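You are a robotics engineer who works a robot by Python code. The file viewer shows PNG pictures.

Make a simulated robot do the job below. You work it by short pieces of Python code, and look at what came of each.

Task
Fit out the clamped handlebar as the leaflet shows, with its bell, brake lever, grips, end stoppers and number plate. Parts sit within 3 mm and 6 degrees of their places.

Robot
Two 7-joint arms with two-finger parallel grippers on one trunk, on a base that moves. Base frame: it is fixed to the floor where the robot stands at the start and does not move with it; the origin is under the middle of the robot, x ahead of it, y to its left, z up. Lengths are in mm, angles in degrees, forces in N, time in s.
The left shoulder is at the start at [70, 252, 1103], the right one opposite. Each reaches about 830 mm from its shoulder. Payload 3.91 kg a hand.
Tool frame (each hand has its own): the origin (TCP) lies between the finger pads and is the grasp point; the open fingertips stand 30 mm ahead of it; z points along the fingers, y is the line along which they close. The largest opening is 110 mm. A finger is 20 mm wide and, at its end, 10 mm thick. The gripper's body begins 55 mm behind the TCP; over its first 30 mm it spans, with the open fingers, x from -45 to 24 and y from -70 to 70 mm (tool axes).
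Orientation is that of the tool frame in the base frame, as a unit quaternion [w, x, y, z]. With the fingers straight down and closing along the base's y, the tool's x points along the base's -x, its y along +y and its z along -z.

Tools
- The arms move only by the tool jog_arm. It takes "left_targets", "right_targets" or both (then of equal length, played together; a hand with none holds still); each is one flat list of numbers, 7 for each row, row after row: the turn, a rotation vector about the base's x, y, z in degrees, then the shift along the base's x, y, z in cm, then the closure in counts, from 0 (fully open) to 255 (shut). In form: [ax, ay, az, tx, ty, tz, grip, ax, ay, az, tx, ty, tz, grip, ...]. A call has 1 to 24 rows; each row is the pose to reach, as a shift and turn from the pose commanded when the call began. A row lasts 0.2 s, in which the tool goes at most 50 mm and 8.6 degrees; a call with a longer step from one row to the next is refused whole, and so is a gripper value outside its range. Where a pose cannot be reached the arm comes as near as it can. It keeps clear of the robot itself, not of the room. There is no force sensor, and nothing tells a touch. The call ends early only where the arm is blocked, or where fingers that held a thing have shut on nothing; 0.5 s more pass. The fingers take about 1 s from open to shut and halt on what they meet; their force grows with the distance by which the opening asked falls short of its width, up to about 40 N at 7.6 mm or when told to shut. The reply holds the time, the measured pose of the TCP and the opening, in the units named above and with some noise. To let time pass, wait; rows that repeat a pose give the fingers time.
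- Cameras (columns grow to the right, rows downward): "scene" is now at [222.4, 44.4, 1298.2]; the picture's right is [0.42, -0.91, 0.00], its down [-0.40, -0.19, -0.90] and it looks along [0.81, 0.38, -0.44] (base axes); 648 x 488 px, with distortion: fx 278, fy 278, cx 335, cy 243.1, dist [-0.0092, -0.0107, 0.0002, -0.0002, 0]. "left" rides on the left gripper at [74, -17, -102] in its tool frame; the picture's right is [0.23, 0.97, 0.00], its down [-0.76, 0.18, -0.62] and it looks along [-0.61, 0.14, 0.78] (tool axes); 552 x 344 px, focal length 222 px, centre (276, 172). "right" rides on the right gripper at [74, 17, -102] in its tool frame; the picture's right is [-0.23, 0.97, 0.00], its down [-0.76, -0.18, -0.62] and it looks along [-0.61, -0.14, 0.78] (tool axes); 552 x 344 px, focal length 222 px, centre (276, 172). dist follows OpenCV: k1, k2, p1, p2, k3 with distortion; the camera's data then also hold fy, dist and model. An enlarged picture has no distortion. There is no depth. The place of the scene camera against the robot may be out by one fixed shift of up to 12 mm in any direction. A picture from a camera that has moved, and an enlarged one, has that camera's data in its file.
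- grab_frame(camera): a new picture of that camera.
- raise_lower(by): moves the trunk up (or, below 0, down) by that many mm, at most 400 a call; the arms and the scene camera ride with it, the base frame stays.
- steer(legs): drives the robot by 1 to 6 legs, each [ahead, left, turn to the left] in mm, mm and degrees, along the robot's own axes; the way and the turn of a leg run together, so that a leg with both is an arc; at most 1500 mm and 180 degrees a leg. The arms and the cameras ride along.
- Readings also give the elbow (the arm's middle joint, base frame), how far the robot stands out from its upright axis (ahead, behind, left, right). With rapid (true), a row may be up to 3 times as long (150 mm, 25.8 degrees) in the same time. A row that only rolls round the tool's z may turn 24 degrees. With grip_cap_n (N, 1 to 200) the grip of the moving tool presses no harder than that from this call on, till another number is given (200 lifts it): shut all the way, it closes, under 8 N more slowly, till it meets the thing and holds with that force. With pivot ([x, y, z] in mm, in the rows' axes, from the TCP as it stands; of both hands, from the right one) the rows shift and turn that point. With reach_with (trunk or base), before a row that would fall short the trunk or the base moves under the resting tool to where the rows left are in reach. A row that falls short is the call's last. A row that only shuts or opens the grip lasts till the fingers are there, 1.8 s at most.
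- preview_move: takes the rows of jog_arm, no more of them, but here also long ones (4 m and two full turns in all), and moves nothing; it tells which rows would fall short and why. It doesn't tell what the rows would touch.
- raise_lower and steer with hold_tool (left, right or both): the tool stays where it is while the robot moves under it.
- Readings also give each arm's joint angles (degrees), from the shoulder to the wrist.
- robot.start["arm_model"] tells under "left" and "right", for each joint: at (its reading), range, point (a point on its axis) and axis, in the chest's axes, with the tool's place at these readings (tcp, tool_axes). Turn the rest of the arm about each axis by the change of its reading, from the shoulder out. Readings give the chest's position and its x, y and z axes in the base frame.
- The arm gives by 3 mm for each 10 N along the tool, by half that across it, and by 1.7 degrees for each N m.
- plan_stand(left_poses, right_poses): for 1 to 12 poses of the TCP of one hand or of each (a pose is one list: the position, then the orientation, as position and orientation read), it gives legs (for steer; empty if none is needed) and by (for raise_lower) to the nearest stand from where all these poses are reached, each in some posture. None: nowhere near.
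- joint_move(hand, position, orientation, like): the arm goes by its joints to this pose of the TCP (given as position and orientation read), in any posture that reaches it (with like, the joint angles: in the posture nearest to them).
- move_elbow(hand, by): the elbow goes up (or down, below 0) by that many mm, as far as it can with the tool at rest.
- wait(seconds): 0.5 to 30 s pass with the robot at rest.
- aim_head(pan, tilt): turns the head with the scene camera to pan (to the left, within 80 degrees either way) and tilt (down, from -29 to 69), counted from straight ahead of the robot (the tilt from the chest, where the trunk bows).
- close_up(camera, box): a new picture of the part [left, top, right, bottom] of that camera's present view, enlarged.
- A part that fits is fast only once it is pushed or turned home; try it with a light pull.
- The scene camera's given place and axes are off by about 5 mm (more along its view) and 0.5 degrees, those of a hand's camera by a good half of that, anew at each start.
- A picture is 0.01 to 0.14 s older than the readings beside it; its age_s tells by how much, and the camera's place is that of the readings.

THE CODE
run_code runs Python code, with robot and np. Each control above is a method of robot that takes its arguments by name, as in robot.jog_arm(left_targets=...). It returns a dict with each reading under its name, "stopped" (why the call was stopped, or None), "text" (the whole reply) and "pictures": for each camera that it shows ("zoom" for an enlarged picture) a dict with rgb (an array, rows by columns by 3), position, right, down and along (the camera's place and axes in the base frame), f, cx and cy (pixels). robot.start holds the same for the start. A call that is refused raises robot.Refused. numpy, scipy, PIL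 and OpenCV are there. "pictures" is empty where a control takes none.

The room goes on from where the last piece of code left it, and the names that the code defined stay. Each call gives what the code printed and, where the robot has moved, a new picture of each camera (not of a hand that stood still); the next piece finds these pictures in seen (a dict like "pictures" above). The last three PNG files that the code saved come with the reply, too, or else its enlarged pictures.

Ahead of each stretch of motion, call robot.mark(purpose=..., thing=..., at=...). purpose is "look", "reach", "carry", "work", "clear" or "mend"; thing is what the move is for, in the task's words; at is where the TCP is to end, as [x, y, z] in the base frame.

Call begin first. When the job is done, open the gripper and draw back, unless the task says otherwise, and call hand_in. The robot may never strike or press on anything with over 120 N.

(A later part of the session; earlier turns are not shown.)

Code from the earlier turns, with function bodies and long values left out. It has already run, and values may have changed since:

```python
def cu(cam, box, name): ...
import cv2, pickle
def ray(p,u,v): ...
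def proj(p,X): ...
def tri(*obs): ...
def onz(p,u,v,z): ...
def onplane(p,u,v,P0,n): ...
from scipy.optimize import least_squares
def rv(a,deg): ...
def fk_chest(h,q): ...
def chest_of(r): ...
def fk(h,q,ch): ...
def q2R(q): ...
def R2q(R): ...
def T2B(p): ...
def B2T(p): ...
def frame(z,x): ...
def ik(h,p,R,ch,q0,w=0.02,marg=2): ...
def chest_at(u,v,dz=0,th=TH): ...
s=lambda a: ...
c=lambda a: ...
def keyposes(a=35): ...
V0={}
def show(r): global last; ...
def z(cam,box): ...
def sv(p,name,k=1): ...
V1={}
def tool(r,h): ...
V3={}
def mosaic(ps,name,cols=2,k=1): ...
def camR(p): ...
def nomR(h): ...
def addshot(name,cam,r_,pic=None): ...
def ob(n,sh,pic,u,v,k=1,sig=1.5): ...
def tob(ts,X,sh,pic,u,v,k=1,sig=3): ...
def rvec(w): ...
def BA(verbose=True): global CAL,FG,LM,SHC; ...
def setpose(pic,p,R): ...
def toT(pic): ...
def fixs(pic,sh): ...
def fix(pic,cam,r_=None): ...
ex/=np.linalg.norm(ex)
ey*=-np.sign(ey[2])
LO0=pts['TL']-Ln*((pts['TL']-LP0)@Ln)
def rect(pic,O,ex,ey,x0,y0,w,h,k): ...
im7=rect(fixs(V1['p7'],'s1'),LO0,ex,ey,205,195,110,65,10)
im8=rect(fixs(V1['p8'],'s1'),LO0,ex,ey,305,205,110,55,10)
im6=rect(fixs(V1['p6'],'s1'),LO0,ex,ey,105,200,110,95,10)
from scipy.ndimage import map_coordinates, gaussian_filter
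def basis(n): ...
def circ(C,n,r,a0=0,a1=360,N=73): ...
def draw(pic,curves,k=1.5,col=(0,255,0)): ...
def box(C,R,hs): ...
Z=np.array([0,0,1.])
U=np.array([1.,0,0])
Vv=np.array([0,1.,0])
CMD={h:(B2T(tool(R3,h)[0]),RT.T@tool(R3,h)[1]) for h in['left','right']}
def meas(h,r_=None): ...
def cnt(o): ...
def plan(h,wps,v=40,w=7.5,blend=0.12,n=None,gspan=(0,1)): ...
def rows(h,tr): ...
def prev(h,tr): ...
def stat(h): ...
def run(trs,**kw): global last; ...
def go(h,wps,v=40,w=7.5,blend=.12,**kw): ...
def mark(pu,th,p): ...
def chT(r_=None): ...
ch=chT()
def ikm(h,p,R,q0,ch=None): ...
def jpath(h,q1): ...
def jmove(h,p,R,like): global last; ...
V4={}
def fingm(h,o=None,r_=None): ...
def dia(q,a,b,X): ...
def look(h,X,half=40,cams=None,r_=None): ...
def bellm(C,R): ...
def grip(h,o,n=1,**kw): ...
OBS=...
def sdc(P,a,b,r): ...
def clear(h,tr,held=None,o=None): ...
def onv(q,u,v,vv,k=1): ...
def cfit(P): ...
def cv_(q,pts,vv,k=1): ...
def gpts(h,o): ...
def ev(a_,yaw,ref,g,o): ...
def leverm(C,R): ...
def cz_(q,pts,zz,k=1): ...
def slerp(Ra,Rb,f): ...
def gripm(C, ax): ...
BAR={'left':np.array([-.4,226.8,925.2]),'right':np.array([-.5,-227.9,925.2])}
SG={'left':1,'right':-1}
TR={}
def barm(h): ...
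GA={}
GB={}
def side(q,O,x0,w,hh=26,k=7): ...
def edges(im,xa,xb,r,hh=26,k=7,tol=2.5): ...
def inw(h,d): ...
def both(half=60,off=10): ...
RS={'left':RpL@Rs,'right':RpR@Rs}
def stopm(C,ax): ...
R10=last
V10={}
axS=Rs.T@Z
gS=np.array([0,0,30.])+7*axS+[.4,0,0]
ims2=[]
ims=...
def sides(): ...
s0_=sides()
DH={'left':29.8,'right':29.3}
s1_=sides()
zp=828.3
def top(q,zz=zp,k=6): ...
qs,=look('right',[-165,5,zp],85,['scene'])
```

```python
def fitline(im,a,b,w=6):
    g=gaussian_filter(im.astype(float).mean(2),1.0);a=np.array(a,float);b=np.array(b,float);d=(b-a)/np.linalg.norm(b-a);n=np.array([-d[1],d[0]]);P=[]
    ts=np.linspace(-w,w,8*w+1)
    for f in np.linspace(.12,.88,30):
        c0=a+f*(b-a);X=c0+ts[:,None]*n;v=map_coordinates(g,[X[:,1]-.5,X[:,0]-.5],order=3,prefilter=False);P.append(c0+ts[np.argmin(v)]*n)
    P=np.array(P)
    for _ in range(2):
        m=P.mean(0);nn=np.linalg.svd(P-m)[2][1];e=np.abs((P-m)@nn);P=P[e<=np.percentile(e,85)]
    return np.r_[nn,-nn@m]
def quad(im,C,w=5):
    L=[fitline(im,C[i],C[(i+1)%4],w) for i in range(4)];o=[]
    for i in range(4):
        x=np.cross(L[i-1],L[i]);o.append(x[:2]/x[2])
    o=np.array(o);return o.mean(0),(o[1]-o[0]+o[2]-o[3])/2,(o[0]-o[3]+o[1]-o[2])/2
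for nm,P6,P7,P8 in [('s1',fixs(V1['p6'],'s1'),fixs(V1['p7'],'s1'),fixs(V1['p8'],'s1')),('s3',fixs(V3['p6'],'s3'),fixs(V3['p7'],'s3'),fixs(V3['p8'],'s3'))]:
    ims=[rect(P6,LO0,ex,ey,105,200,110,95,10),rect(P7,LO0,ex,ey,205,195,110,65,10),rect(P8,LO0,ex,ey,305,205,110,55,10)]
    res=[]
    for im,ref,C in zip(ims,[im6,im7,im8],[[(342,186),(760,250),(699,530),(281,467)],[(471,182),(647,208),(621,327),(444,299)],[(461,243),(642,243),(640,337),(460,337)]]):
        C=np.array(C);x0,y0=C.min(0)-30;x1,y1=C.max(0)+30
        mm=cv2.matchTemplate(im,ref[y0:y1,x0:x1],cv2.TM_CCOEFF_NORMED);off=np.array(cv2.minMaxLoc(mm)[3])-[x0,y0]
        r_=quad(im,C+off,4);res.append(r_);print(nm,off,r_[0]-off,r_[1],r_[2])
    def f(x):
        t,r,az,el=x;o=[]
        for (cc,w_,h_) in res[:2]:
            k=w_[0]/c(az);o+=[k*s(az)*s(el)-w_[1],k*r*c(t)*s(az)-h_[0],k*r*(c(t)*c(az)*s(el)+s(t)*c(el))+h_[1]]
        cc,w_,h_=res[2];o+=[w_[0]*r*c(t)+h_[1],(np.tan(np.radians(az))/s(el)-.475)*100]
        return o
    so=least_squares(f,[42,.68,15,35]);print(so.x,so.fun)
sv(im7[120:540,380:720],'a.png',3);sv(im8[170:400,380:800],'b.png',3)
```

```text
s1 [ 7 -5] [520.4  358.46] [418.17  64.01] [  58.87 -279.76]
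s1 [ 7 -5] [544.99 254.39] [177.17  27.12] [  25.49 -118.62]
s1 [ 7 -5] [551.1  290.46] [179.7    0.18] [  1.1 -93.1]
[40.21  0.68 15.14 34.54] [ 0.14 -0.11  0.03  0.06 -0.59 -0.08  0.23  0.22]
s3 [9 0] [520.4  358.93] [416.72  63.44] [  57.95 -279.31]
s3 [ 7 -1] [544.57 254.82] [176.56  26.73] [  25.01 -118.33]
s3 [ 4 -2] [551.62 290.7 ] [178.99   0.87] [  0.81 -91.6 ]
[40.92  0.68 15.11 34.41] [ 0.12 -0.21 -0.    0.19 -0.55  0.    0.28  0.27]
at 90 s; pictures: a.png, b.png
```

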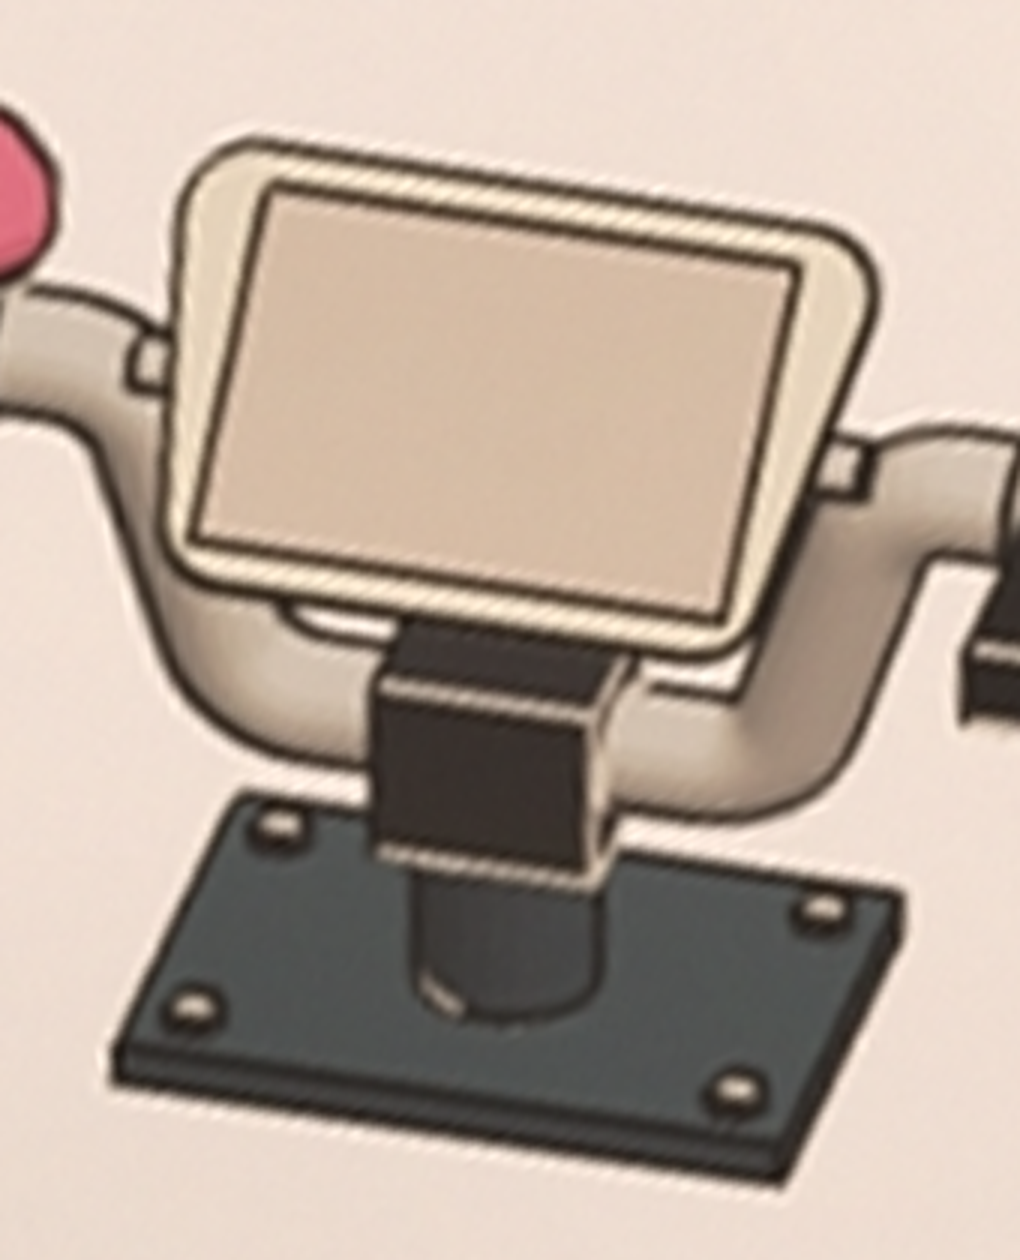

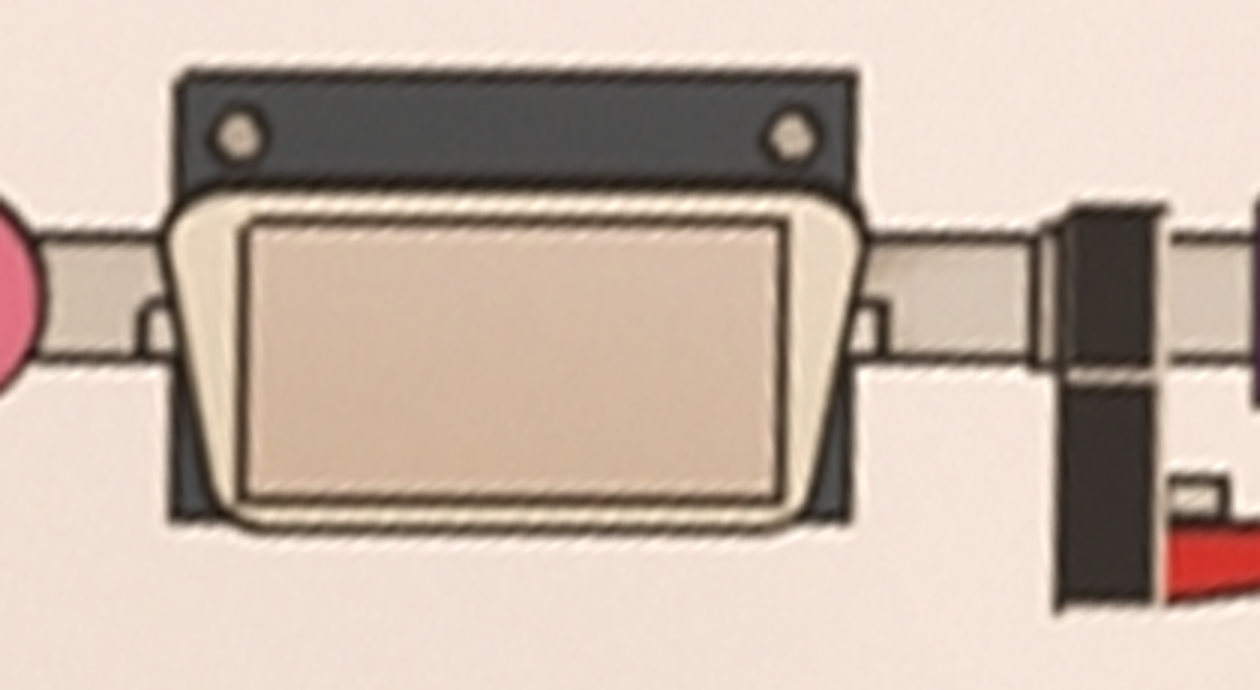

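```python
mark('clear','end stoppers',inw('left',-20))
run({h:[(inw(h,DH[h]),RS[h],52)] for h in CMD})
OBS['gL']=([-.4,131,925.2],[-.4,239.5,925.2],16.5);OBS['gR']=([-.5,-132,925.2],[-.5,-240.5,925.2],16.5);OBS['cupL']=([-190,124.5,806],[-190,124.5,827],13)
PC=np.array([-164.3,6.8,828.3]);Rpl=rv(Z,-2.5);Rtilt=rv(Vv,-40);nP=Rtilt@Z;eP=Rtilt@U;print(nP,eP)
PH=np.array([-6.1,-.6,931.5])+8.5*nP;gP=np.array([0,0,20.])
for h in CMD:
  for sx in(1,-1):
    R0_=frame([0,0,-1],[0,sx,0]);q=np.array(last[h+'_joint angles']);print(h,sx)
    for n,p,R in [('mid',np.array([-130,SG[h]*200,930]),slerp(CMD[h][1],R0_,.5)),('pre',PC+[0,0,70],Rpl@R0_),('pick',PC+[0,0,20],Rpl@R0_),('on',PH+nP*55,Rtilt@R0_),('home',PH+nP*20,Rtilt@R0_)]:
        q,e=ikm(h,p,R,q);print('  ',n,np.round(q),round(e,2),np.round(fk(h,q,ch)[2][3]))
    prev(h,[(CMD[h][0]+[-20,SG[h]*30,0],CMD[h][1],60),(np.array([-130,SG[h]*200,930]),slerp(CMD[h][1],R0_,.5),90),(PC+[0,0,70],Rpl@R0_,90),(PC+[0,0,20],Rpl@R0_,90),(PC+[0,0,70],Rpl@R0_,90),(PH+nP*70,Rtilt@R0_,0),(PH+nP*15,Rtilt@R0_,0),(PH+nP*90,Rtilt@R0_,0)])
```

```text
left t 91.2 at [ -7.26 260.06 925.2 ] dev [ 0.67 -0.02  0.  ] rot [ 0.24  0.   -0.02] open 52.5 q [41.1, 36.7, -18.4, 67.9, 131.6, -74.0, -5.0] elbow [-362.  427.  975.] chest [297.4, 205.9, 1219.3]
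right t 91.2 at [  -7.06 -262.29  927.2 ] dev [ 0.52 -0.61  1.6 ] rot [-0.06 -0.24 -0.05] open 51.9 q [45.6, 40.7, -32.7, 69.7, 142.1, -66.5, -9.7] elbow [-357. -471.  991.] chest [297.4, 205.9, 1219.3]
[-0.64  0.    0.77] [0.77 0.   0.64]
left 1
   mid [ 56.  56. -49. 102. 111. -75. -17.] 0.0 [-354.  501. 1063.]
   pre [  98.   17. -102.  108.   77.  -79.    1.] 0.0 [-178.  308. 1152.]
   pick [  90.   17. -101.  104.   69.  -79.   -1.] 0.0 [-188.  306. 1109.]
   on [ 107.   16. -104.  110.   44.  -83.   13.] 0.01 [-170.  299. 1200.]
   home [ 100.   16. -101.  104.   39.  -82.    8.] 0.01 [-174.  300. 1163.]
every row is in reach
left -1
   mid [ 18.  46. -13. 129.  61. -63.  96.] 0.02 [-464.  475.  978.]
   pre [  72.   16.  -74.  108.   58. -104.  171.] 0.08 [-227.  304. 1029.]
   pick [  62.   15.  -70.  104.   48. -104.  163.] 0.06 [-261.  296.  985.]
   on [  45.   -6.  -40.  110.  -13. -104.  126.] 0.05 [-325.  184.  933.]
   home [ 47.  -4. -41. 104. -10. -98. 129.] 0.03 [-319.  197.  934.]
every row is in reach
right 1
   mid [ 23.  44. -19. 129.  57. -65. 100.] 0.02 [-453. -487.  969.]
   pre [  67.    7.  -69.  102.   51. -109.  172.] 0.1 [-243. -280. 1004.]
   pick [  58.    6.  -66.   98.   41. -107.  165.] 0.07 [-275. -274.  969.]
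   on [  49.   -7.  -45.  106.  -11. -104.  131.] 0.05 [-313. -205.  944.]
   home [ 50.  -5. -45. 100.  -9. -98. 133.] 0.03 [-309. -215.  945.]
every row is in reach
right -1
   mid [ 59.  53. -53. 103. 109. -73. -14.] 0.0 [-345. -515. 1059.]
   pre [  98.   10. -102.  102.   78.  -79.    6.] 0.0 [-176. -295. 1151.]
   pick [  90.   10. -101.   98.   71.  -79.    4.] 0.0 [-187. -293. 1107.]
   on [ 107.   11. -104.  106.   45.  -83.   13.] 0.01 [-171. -300. 1200.]
   home [ 100.   11. -101.  100.   40.  -82.    8.] 0.01 [-175. -301. 1162.]
every row is in reach
at 91 s; pictures: scene, right, left
```

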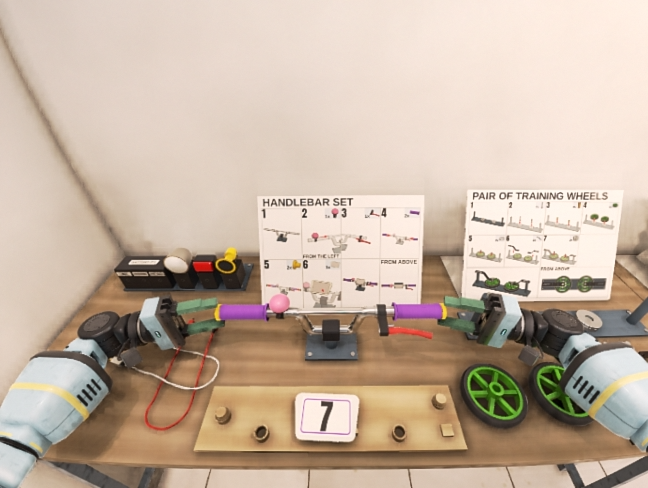

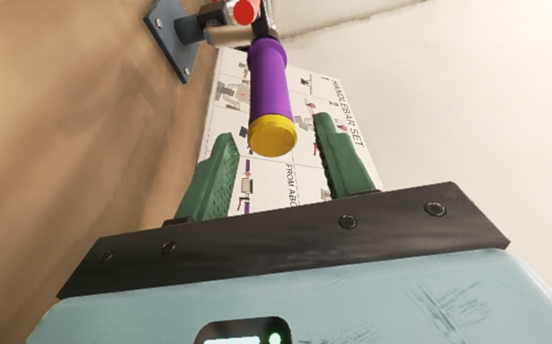

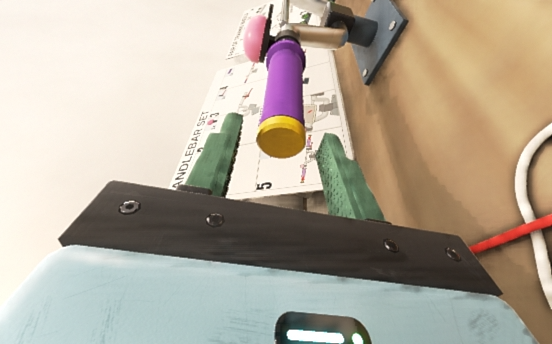

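```python
RP0=frame([0,0,-1],[0,1,0]);RPp=Rpl@RP0;RPo=Rtilt@RP0;pP=PC-RPp@gP
p0,R0_=CMD['left']
tl=plan('left',[(p0+[-12,24,0],R0_,56,18),([-90,255,935],slerp(R0_,RPp,.2),70),([-155,50,915],slerp(R0_,RPp,.88),98),(pP+[0,0,35],RPp,98,20)],w=7.8,blend=.09)
p1,R1_=CMD['right']
tr_=plan('right',[(p1+[-12,-22,0],R1_,60,18),([-70,-310,950],R1_,80,22)])
m=min(clear('left',tl),clear('right',tr_));prev('left',tl)
if m>5:
    mark('reach','number plate',pP)
    run({'left':tl,'right':tr_})
def platem(C,R):
    o=np.array([[40,-50],[40,50],[36,58.5],[28,62],[-30,53.5],[-37,49.5],[-40,42],[-40,-42],[-37,-49.5],[-30,-53.5],[28,-62],[36,-58.5],[40,-50]],float)
    b=np.array([[28.7,-44],[28.7,44],[-28.7,44],[-28.7,-44],[28.7,-44]])
    return [np.array(C)+np.c_[x,np.zeros(len(x))]@R.T for x in(o,b)]
a,b=look('left',PC,95)
mosaic([draw(a,platem(PC,Rpl),1.6),draw(b,platem(PC,Rpl),1)],'a.png');sv(top(a),'b.png')
```

```text
21 rows {'bar': (15.9, 1), 'gL': (9.7, 1)}
6 rows {'bar': (16.1, 1), 'wheel': (38.6, 1), 'post': (24.6, 1), 'gR': (9.5, 1)}
every row is in reach
left t 95.9 at [-163.76    7.68  883.2 ] dev [ 0.54  0.88 -0.1 ] rot [0.25 0.05 0.02] open 96.9 q [71.7, 16.5, -75.5, 106.6, 57.6, -101.8, -9.8] elbow [-228.  304. 1028.] chest [297.5, 206.0, 1218.9]
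right t 95.9 at [ -69.33 -308.16  949.6 ] dev [ 0.67  1.84 -0.4 ] rot [-0.18 -0.04 -0.21] open 79.8 q [31.3, 50.0, -21.0, 83.9, 144.2, -66.8, -6.9] elbow [-424. -515. 1004.] chest [297.5, 206.0, 1218.9]
at 96 s; pictures: scene, right, left, a.png, b.png
```

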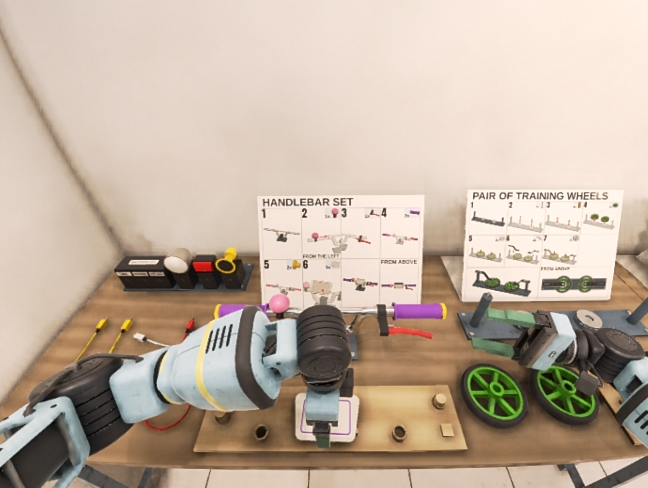

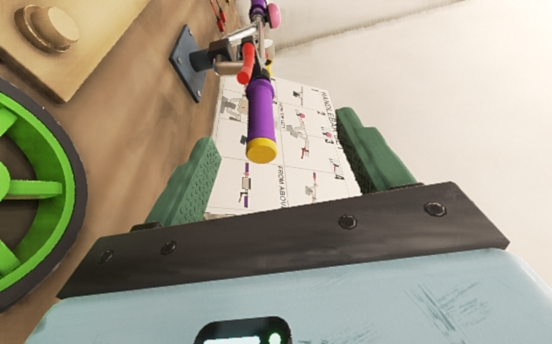

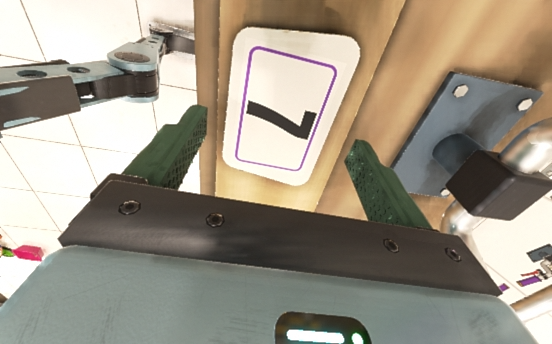

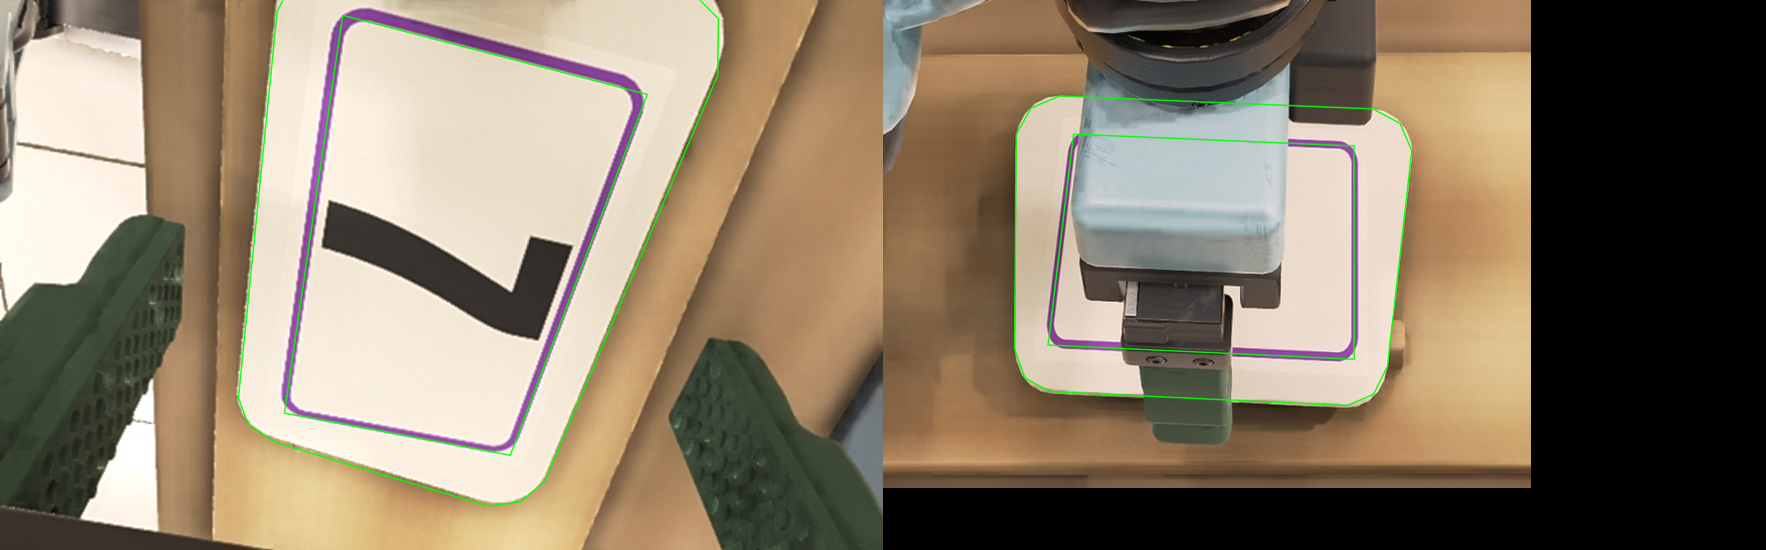

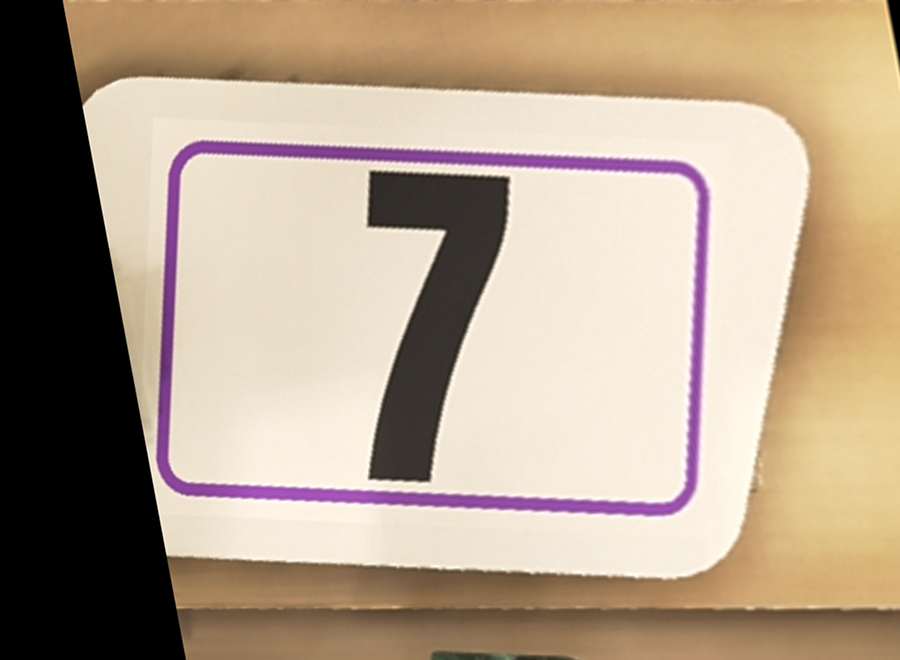

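```python
go('left',[(pP+[-.7,0,0],RPp,94,12)])
grip('left',0,grip_cap_n=30)
if 75<last['left_opening']<82:
    mark('carry','number plate',PH-RPo@gP)
    go('left',[(CMD['left'][0]+[0,0,30],None,0,12)])
def inhand():
    p,R=meas('left');q,=look('left',p+R@gP+R[:,0]*12,115,['left'])
    im=rect(q,p+R@gP,-R[:,0],-R[:,1],-75,-55,150,110,6)
    cc,w_,h_=quad(im,np.array([[-44,-28.7],[44,-28.7],[44,28.7],[-44,28.7]])*6+[450,330],14)
    print('centre',(cc-[450,330])/6,'w',w_/6,'h',h_/6);return im
sv(inhand(),'a.png')
```

```text
left t 97.1 at [-164.77    6.89  848.4 ] dev [0.23 0.09 0.1 ] rot [0.18 0.14 0.02] open 93.6 q [69.1, 16.6, -77.7, 103.8, 54.2, -97.9, -11.5] elbow [-234.  309. 1017.] chest [297.5, 206.0, 1218.9]
left t 98.2 at [-164.89    6.82  848.5 ] dev [0.11 0.02 0.2 ] rot [0.18 0.14 0.02] open 79.0 q [69.1, 16.7, -77.7, 103.8, 54.2, -97.9, -11.5] elbow [-234.  309. 1017.] chest [297.5, 206.0, 1218.9]
left t 99.6 at [-164.8     7.21  878.8 ] dev [0.2  0.41 0.5 ] rot [0.09 0.07 0.02] open 79.0 q [71.1, 16.6, -75.6, 106.5, 57.0, -101.4, -10.0] elbow [-229.  305. 1024.] chest [297.5, 206.0, 1218.9]
centre [-0.36  0.22] w [88.12 -1.05] h [ -0.43 -57.27]
at 100 s; pictures: scene, left, a.png
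```

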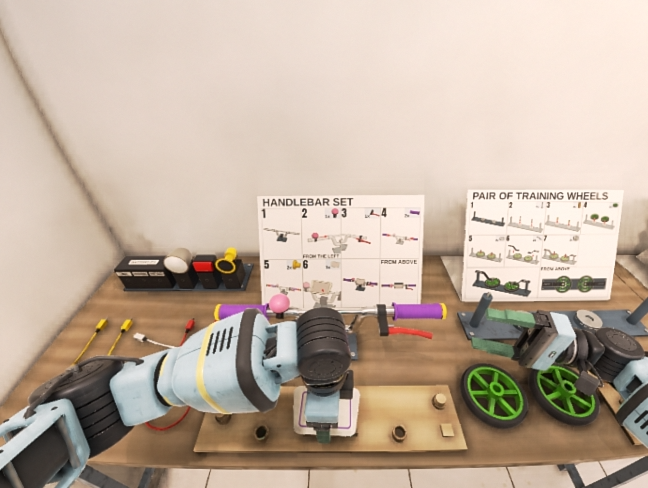

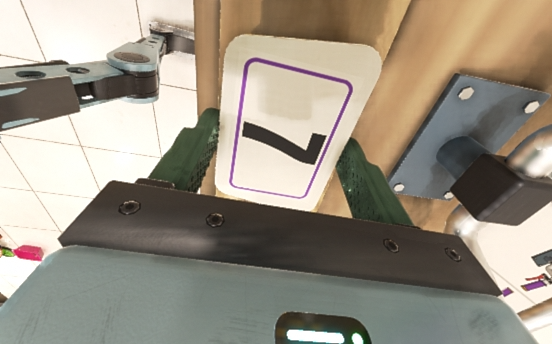

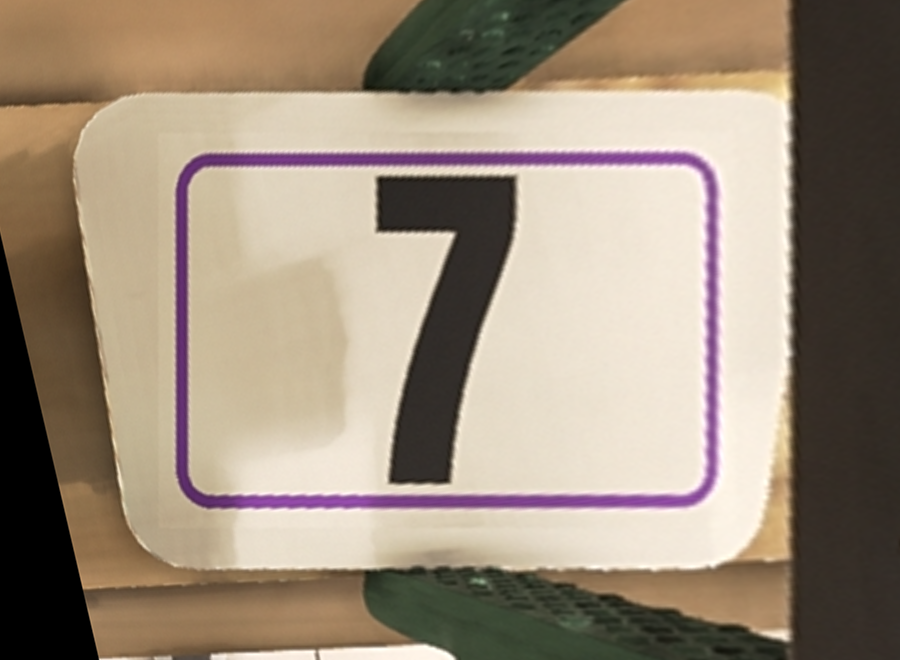

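```python
gP=np.array([.4,0,20.]);pH=PH-RPo@gP
OBS['cross']=([-6.1,-66.6,931.5],[-6.1,65.4,931.5],5)
heldP=np.concatenate([np.array([[x,y,20] for x in np.linspace(-62,62,14) for y in np.linspace(-40,40,11)]),np.array([[x,y,41] for x in np.linspace(-45,45,10) for y in(-12,0,12)])])
tl=plan('left',[([-125,3,965],slerp(RPp,RPo,.55),0),(pH+nP*55,RPo,0,30),(pH+nP*27,RPo,0,14)],w=7)
m=clear('left',tl,heldP,79);prev('left',tl)
if m>5:
    run({'left':tl})
p,R=meas('left');crm=[circ([-6.1,v_,931.5],Vv,5) for v_ in(65.3,-66.6)]+[circ([-.4,v_,925.2],Vv,12.6) for v_ in(91.7,-92.9)]
m=platem(p+R@gP,R@RP0.T)+crm
a,=look('left',[-6,70,931],50,['left']);c_,=look('right',PH+nP*12,65,['right']);b,=look('left',PH,100,['scene'])
sv(draw(a,m,2),'a.png');sv(draw(c_,crm,2),'b.png');sv(draw(b,m,1.5),'c.png')
```

```text
10 rows {'*bar': (12.1, 10), '*bell': (21.7, 10), '*lbody': (32.9, 10), '*cross': (9.5, 10), '*tray': (34.0, 1)}
every row is in reach
left t 102.1 at [-41.57  -1.89 973.3 ] dev [ 0.21 -0.89 -0.72] rot [ 0.07 -0.05 -0.02] open 79.0 q [85.9, 16.8, -83.9, 108.6, 30.1, -94.7, -4.0] elbow [-192.  306. 1095.] chest [297.1, 205.9, 1219.7]
at 102 s; pictures: scene, left, a.png, b.png, c.png
```

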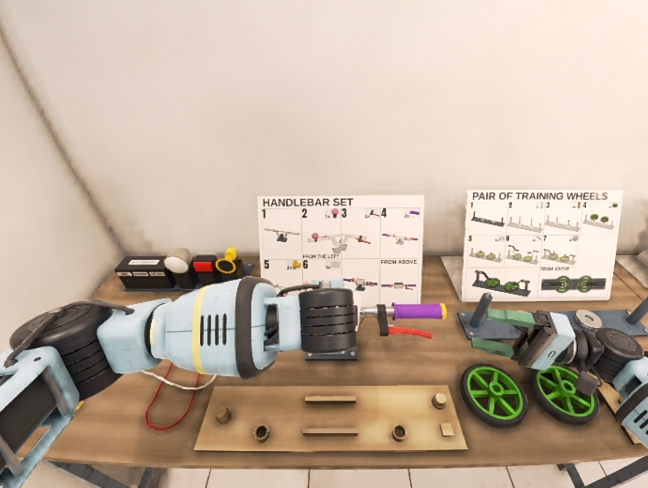

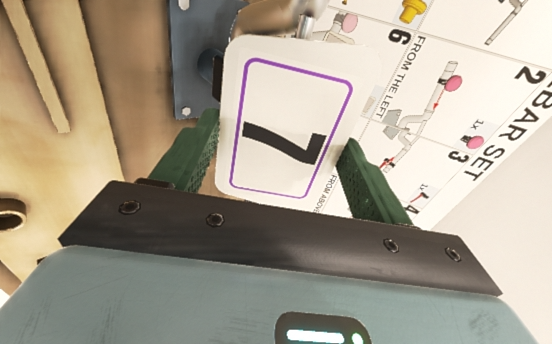

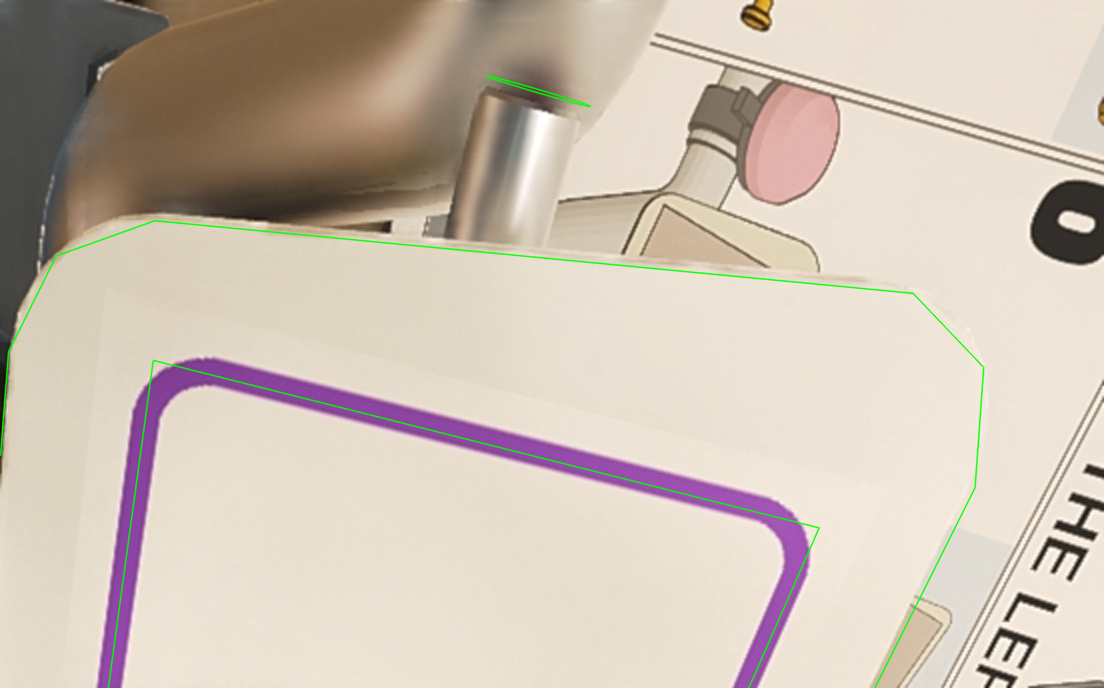

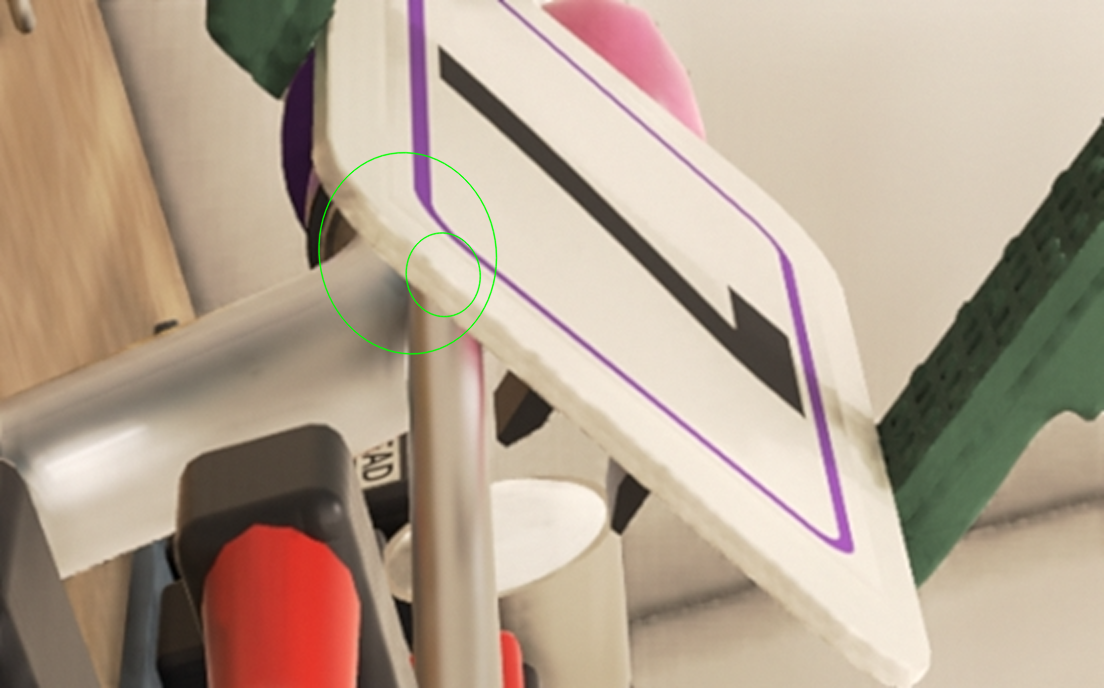

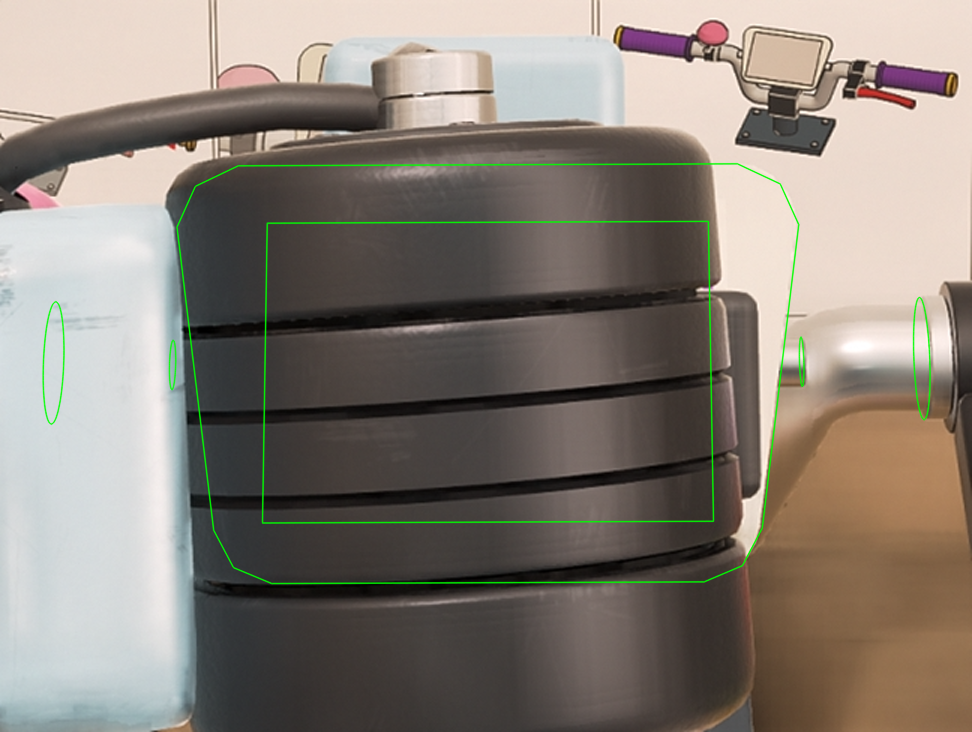

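```python
pc=p+R@gP
X=onplane(c_,565/2,490/2,pc,eP);print(X,(X-pc)@nP)
for uv in[(503,444),(620,535),(555,412),(612,462)]:
    Y=onplane(c_,uv[0]/2,uv[1]/2,X,Vv);print((Y-pc)@eP,(Y-pc)@nP)
pH=pH+[0,-.35,0]
go('left',[(pH+nP*16,RPo,0,6),(pH+nP*6,RPo,0,3.5)],grip_cap_n=200)
print('n dev',(meas('left')[0]-CMD['left'][0])@nP)
c2,=look('right',PH+nP*12,65,['right']);a2,=look('left',[-6,70,931],50,['left'])
mosaic([c2,a2],'a.png',k=1.5)
```

```text
[-19.56 -39.38 947.1 ] -14.217689490355054
-8.185928709886412 -14.420279445649948
7.704949788754748 -14.384295361283964
-5.492004484924092 -8.531916079623201
2.4711245519845892 -8.89959867011248
left t 103.7 at [-27.15  -0.48 957.6 ] dev [ 1.12  0.87 -0.33] rot [ 0.07 -0.05 -0.02] open 78.6 q [85.0, 16.6, -84.5, 105.0, 28.9, -91.4, -5.1] elbow [-195.  302. 1088.] chest [297.1, 205.9, 1219.7]
n dev -0.9734049965676829
at 104 s; pictures: scene, left, a.png
```

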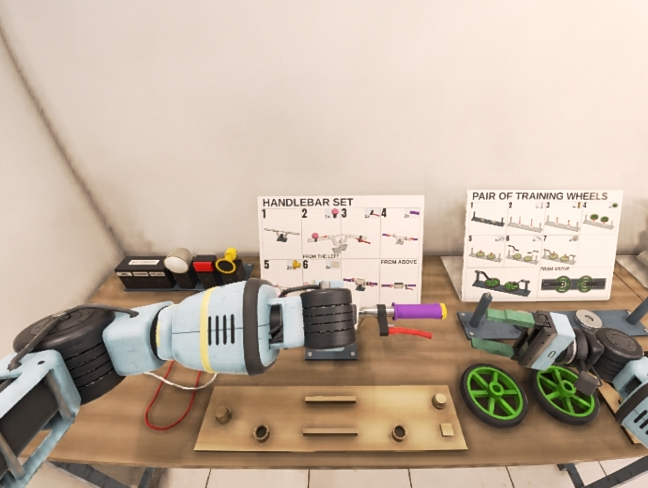

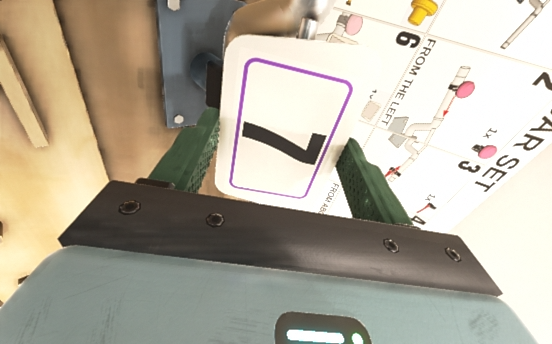

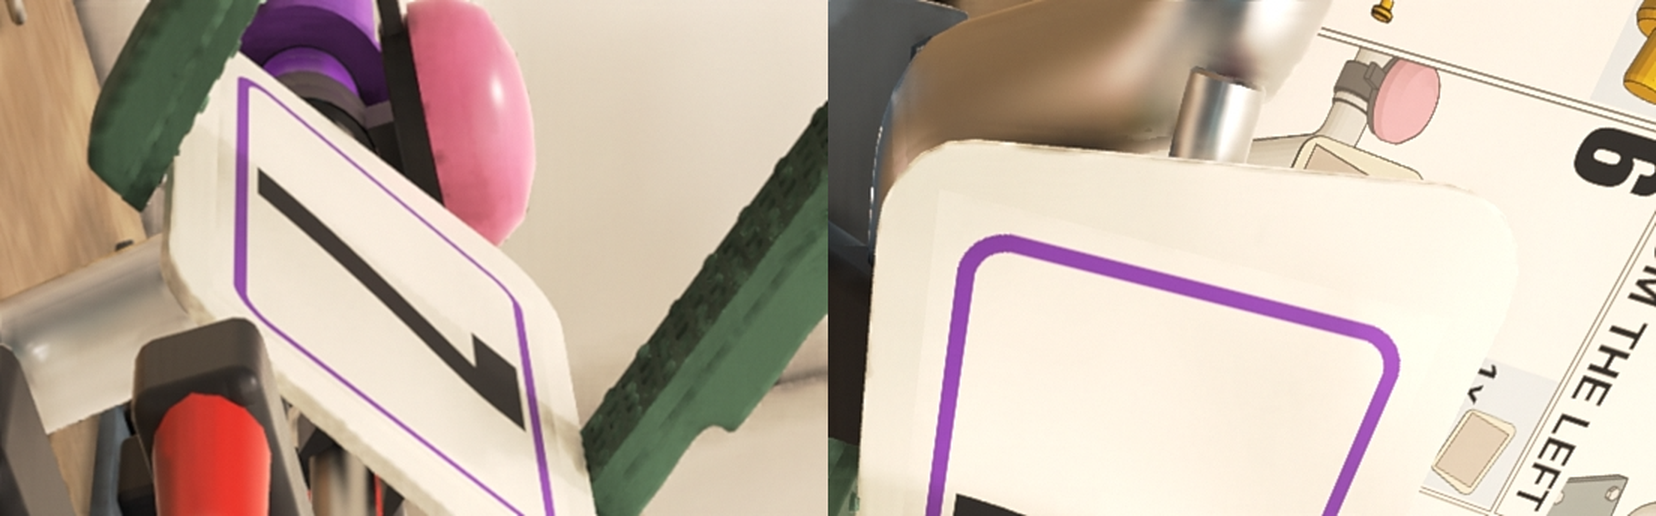

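```python
p,R=meas('left');pc=p+R@gP
X=onplane(a2,(1228-828)/1.5,80/1.5,np.array([-6.1,0,931.5]),nP);de=(X-pc)@eP;dvv=X[1]-65.9-pc[1];print('crossbar rel plate: e',de,'v',dvv)
if abs(de)<1.2 and abs(dvv)<2:
    pH=pH+eP*de*.7+[0,dvv*.7,0]
    mark('work','number plate',pH)
    go('left',[(pH-nP*4.5,RPo,0,2.2)])
    print('n',(meas('left')[0]-pH)@nP)
    im=inhand()
    c3,=look('right',PH+[0,-50,0],65,['right']);a3,=look('left',[-6,70,931],50,['left'])
    mosaic([draw(c3,platem(PH,Rtilt),1.5),draw(a3,crm,1.5)],'a.png')
```

```text
crossbar rel plate: e -1.2386537858799673 v -0.40685300658535556
at 104 s; pictures: none, as the robot has not moved
```

```python
def cview(q,p,R,n_):
    pc=p+R@gP;im=rect(q,pc+R[:,2]*(8.5+n_),-R[:,0],-R[:,1],-75,-10,25,20,25)
    cv2.line(im,(0,250),(625,250),(0,255,0),1);cv2.line(im,(225,0),(225,500),(0,255,0),1);return im
az,=look('left',[-6,62,931],20,['left'])
mosaic([cview(az,p,R,5.7)],'a.png',cols=1,k=1.5)
im=inhand();sv(im,'b.png')
c3,=look('right',PH+[0,-50,-5],20,['right']);sv(c3,'c.png',2)
```

```text
centre [0.08 0.28] w [87.96 -0.93] h [ -0.03 -57.24]
at 104 s; pictures: a.png, b.png, c.png
```

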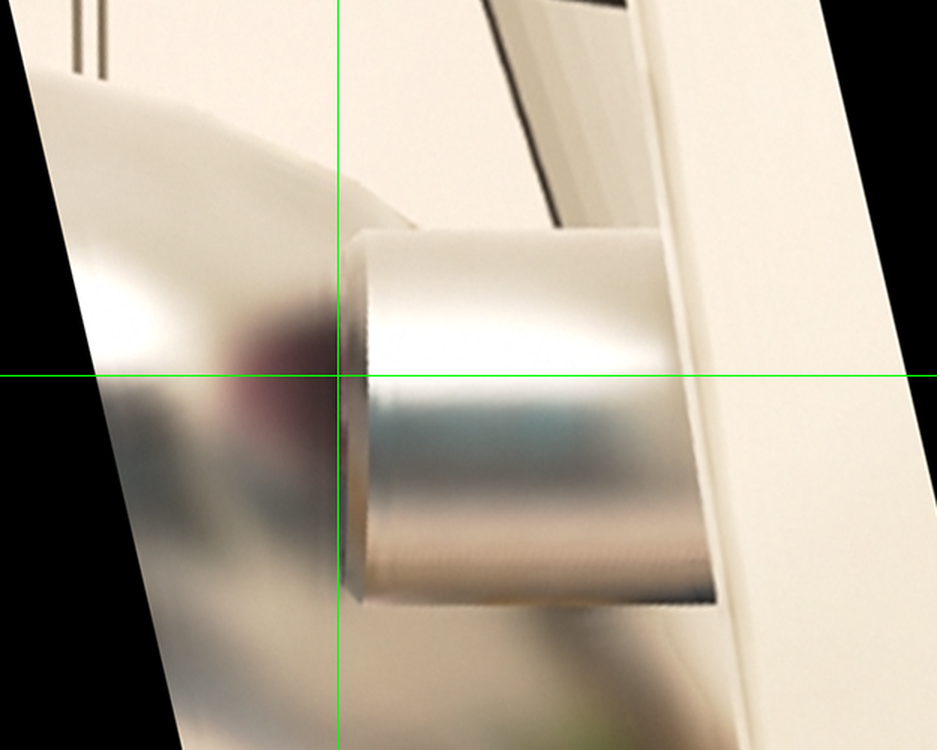

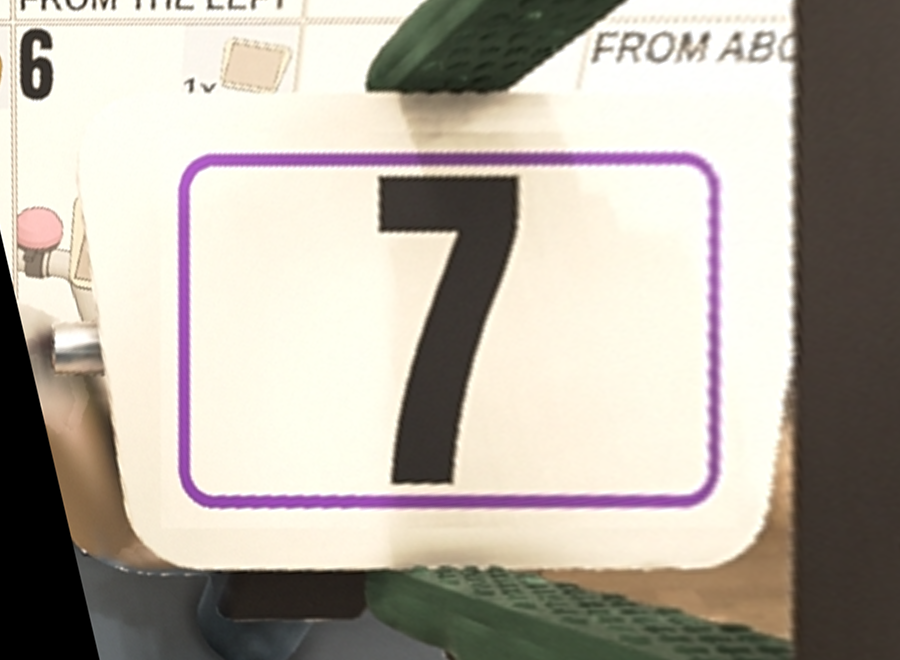

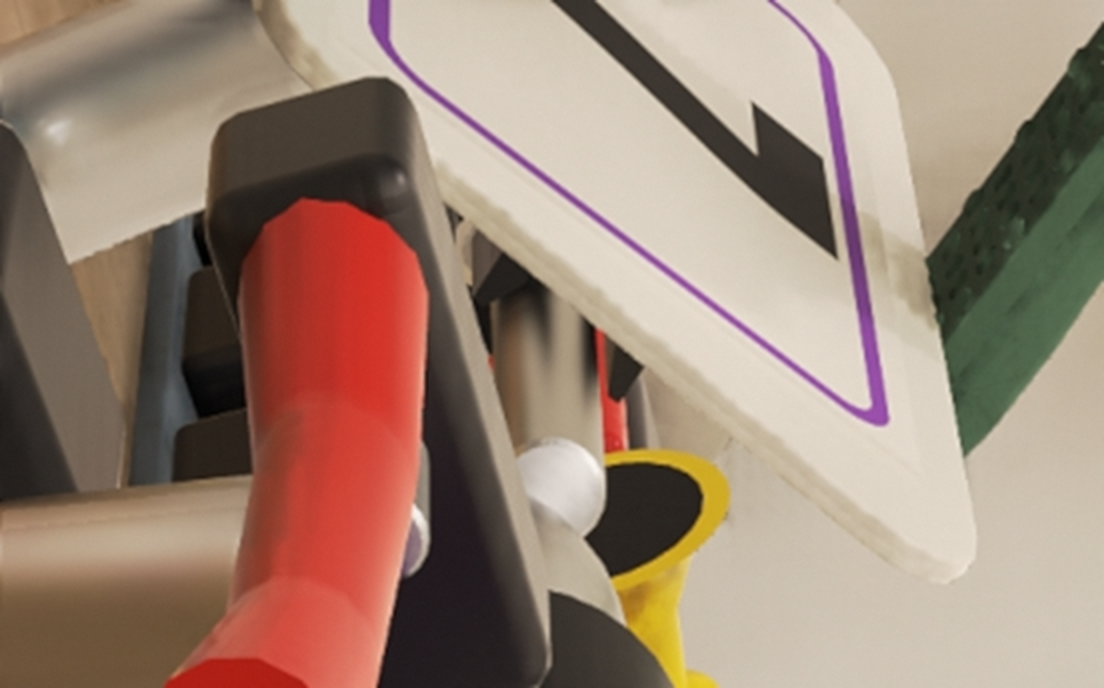

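```python
pH=pH-eP*.95+[0,-.1,0]
mark('work','number plate',pH)
go('left',[(pH+nP*5,RPo,0,1.5),(pH-nP*4.5,RPo,0,2.2)],blend=.03)
print('n',(meas('left')[0]-pH)@nP)
im=inhand();p,R=meas('left')
c3,=look('right',PH+[0,-30,0],65,['right']);az,=look('left',[-6,62,931],20,['left'])
mosaic([draw(c3,platem(PH,Rtilt),1.5),cview(az,p,R,0)],'a.png')
```

```text
left t 105.4 at [-25.34  -1.94 953.7 ] dev [-3.09 -0.49  4.43] rot [ 0.07 -0.05 -0.02] open 78.6 q [84.6, 16.4, -84.7, 103.8, 28.5, -90.4, -5.5] elbow [-197.  303. 1088.] chest [296.7, 206.2, 1219.4]
n 0.8740627493992268
centre [0.04 0.17] w [88.01 -0.56] h [  0.21 -57.34]
at 105 s; pictures: scene, left, a.png
```

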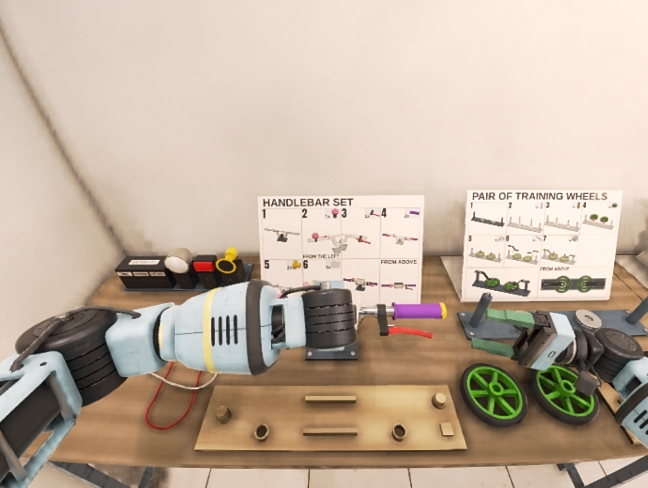

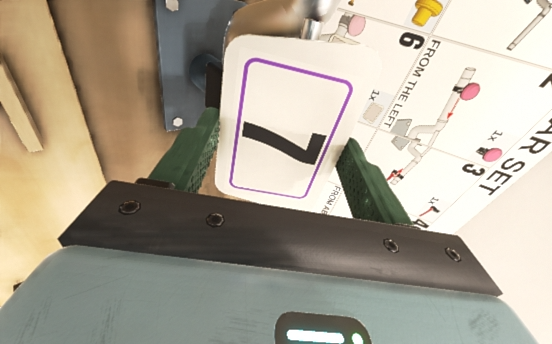

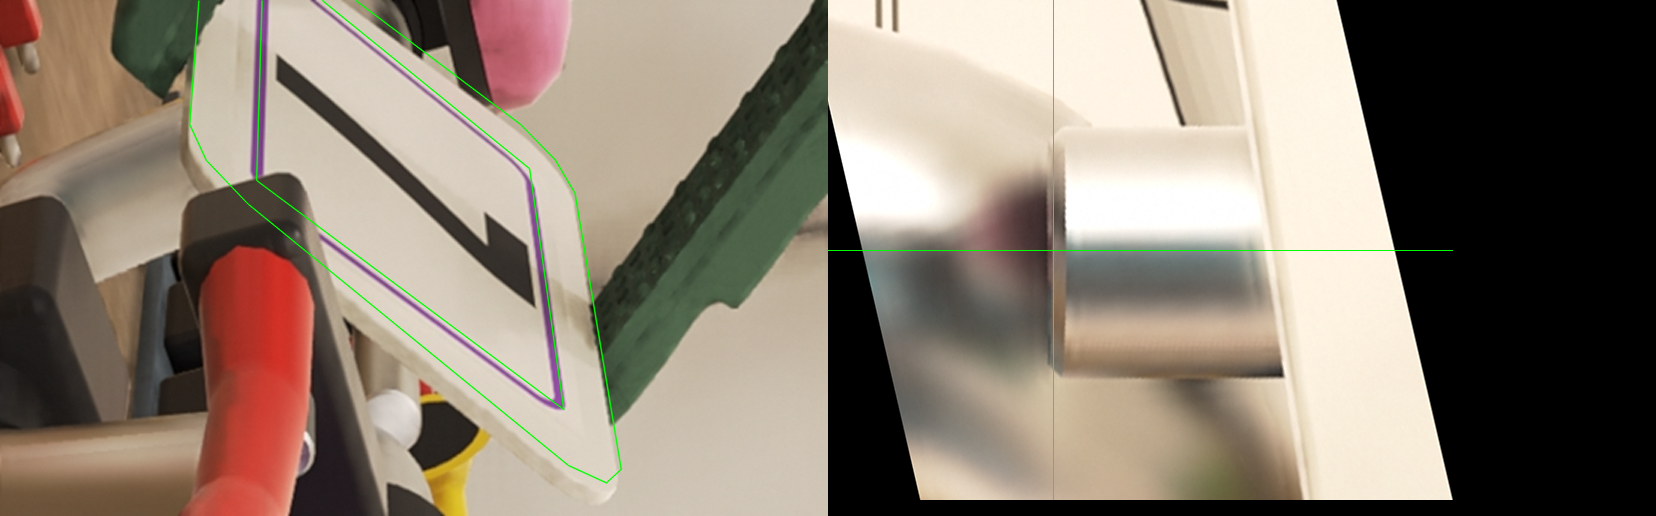

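```python
go('left',[(pH+nP*2.5,RPo,0,3)])
print('n',(meas('left')[0]-pH)@nP)
c4,=look('right',PH+[0,-30,0],65,['right'])
g1=cv2.cvtColor(c3['rgb'],cv2.COLOR_RGB2GRAY).astype(np.float32);g2=cv2.cvtColor(c4['rgb'],cv2.COLOR_RGB2GRAY).astype(np.float32)
print('plate shift px',cv2.phaseCorrelate(g1[60:280,230:390],g2[60:280,230:390]),'lever',cv2.phaseCorrelate(g1[110:330,110:215],g2[110:330,110:215]))
mosaic([c3,c4],'a.png',k=1.4)
```

```text
left t 106.4 at [-25.34  -1.94 953.7 ] dev [ 1.41 -0.49 -0.94] rot [ 0.07 -0.05 -0.02] open 78.6 q [84.6, 16.5, -84.7, 104.3, 28.5, -90.7, -5.3] elbow [-196.  304. 1090.] chest [298.6, 206.3, 1218.4]
n 0.8740627493992268
plate shift px ((-0.7163459981456128, 1.239668551503243), 0.670588751051161) lever ((-1.0315061949705324, -0.12889599283803932), 0.8620037951685273)
at 106 s; pictures: scene, a.png
```

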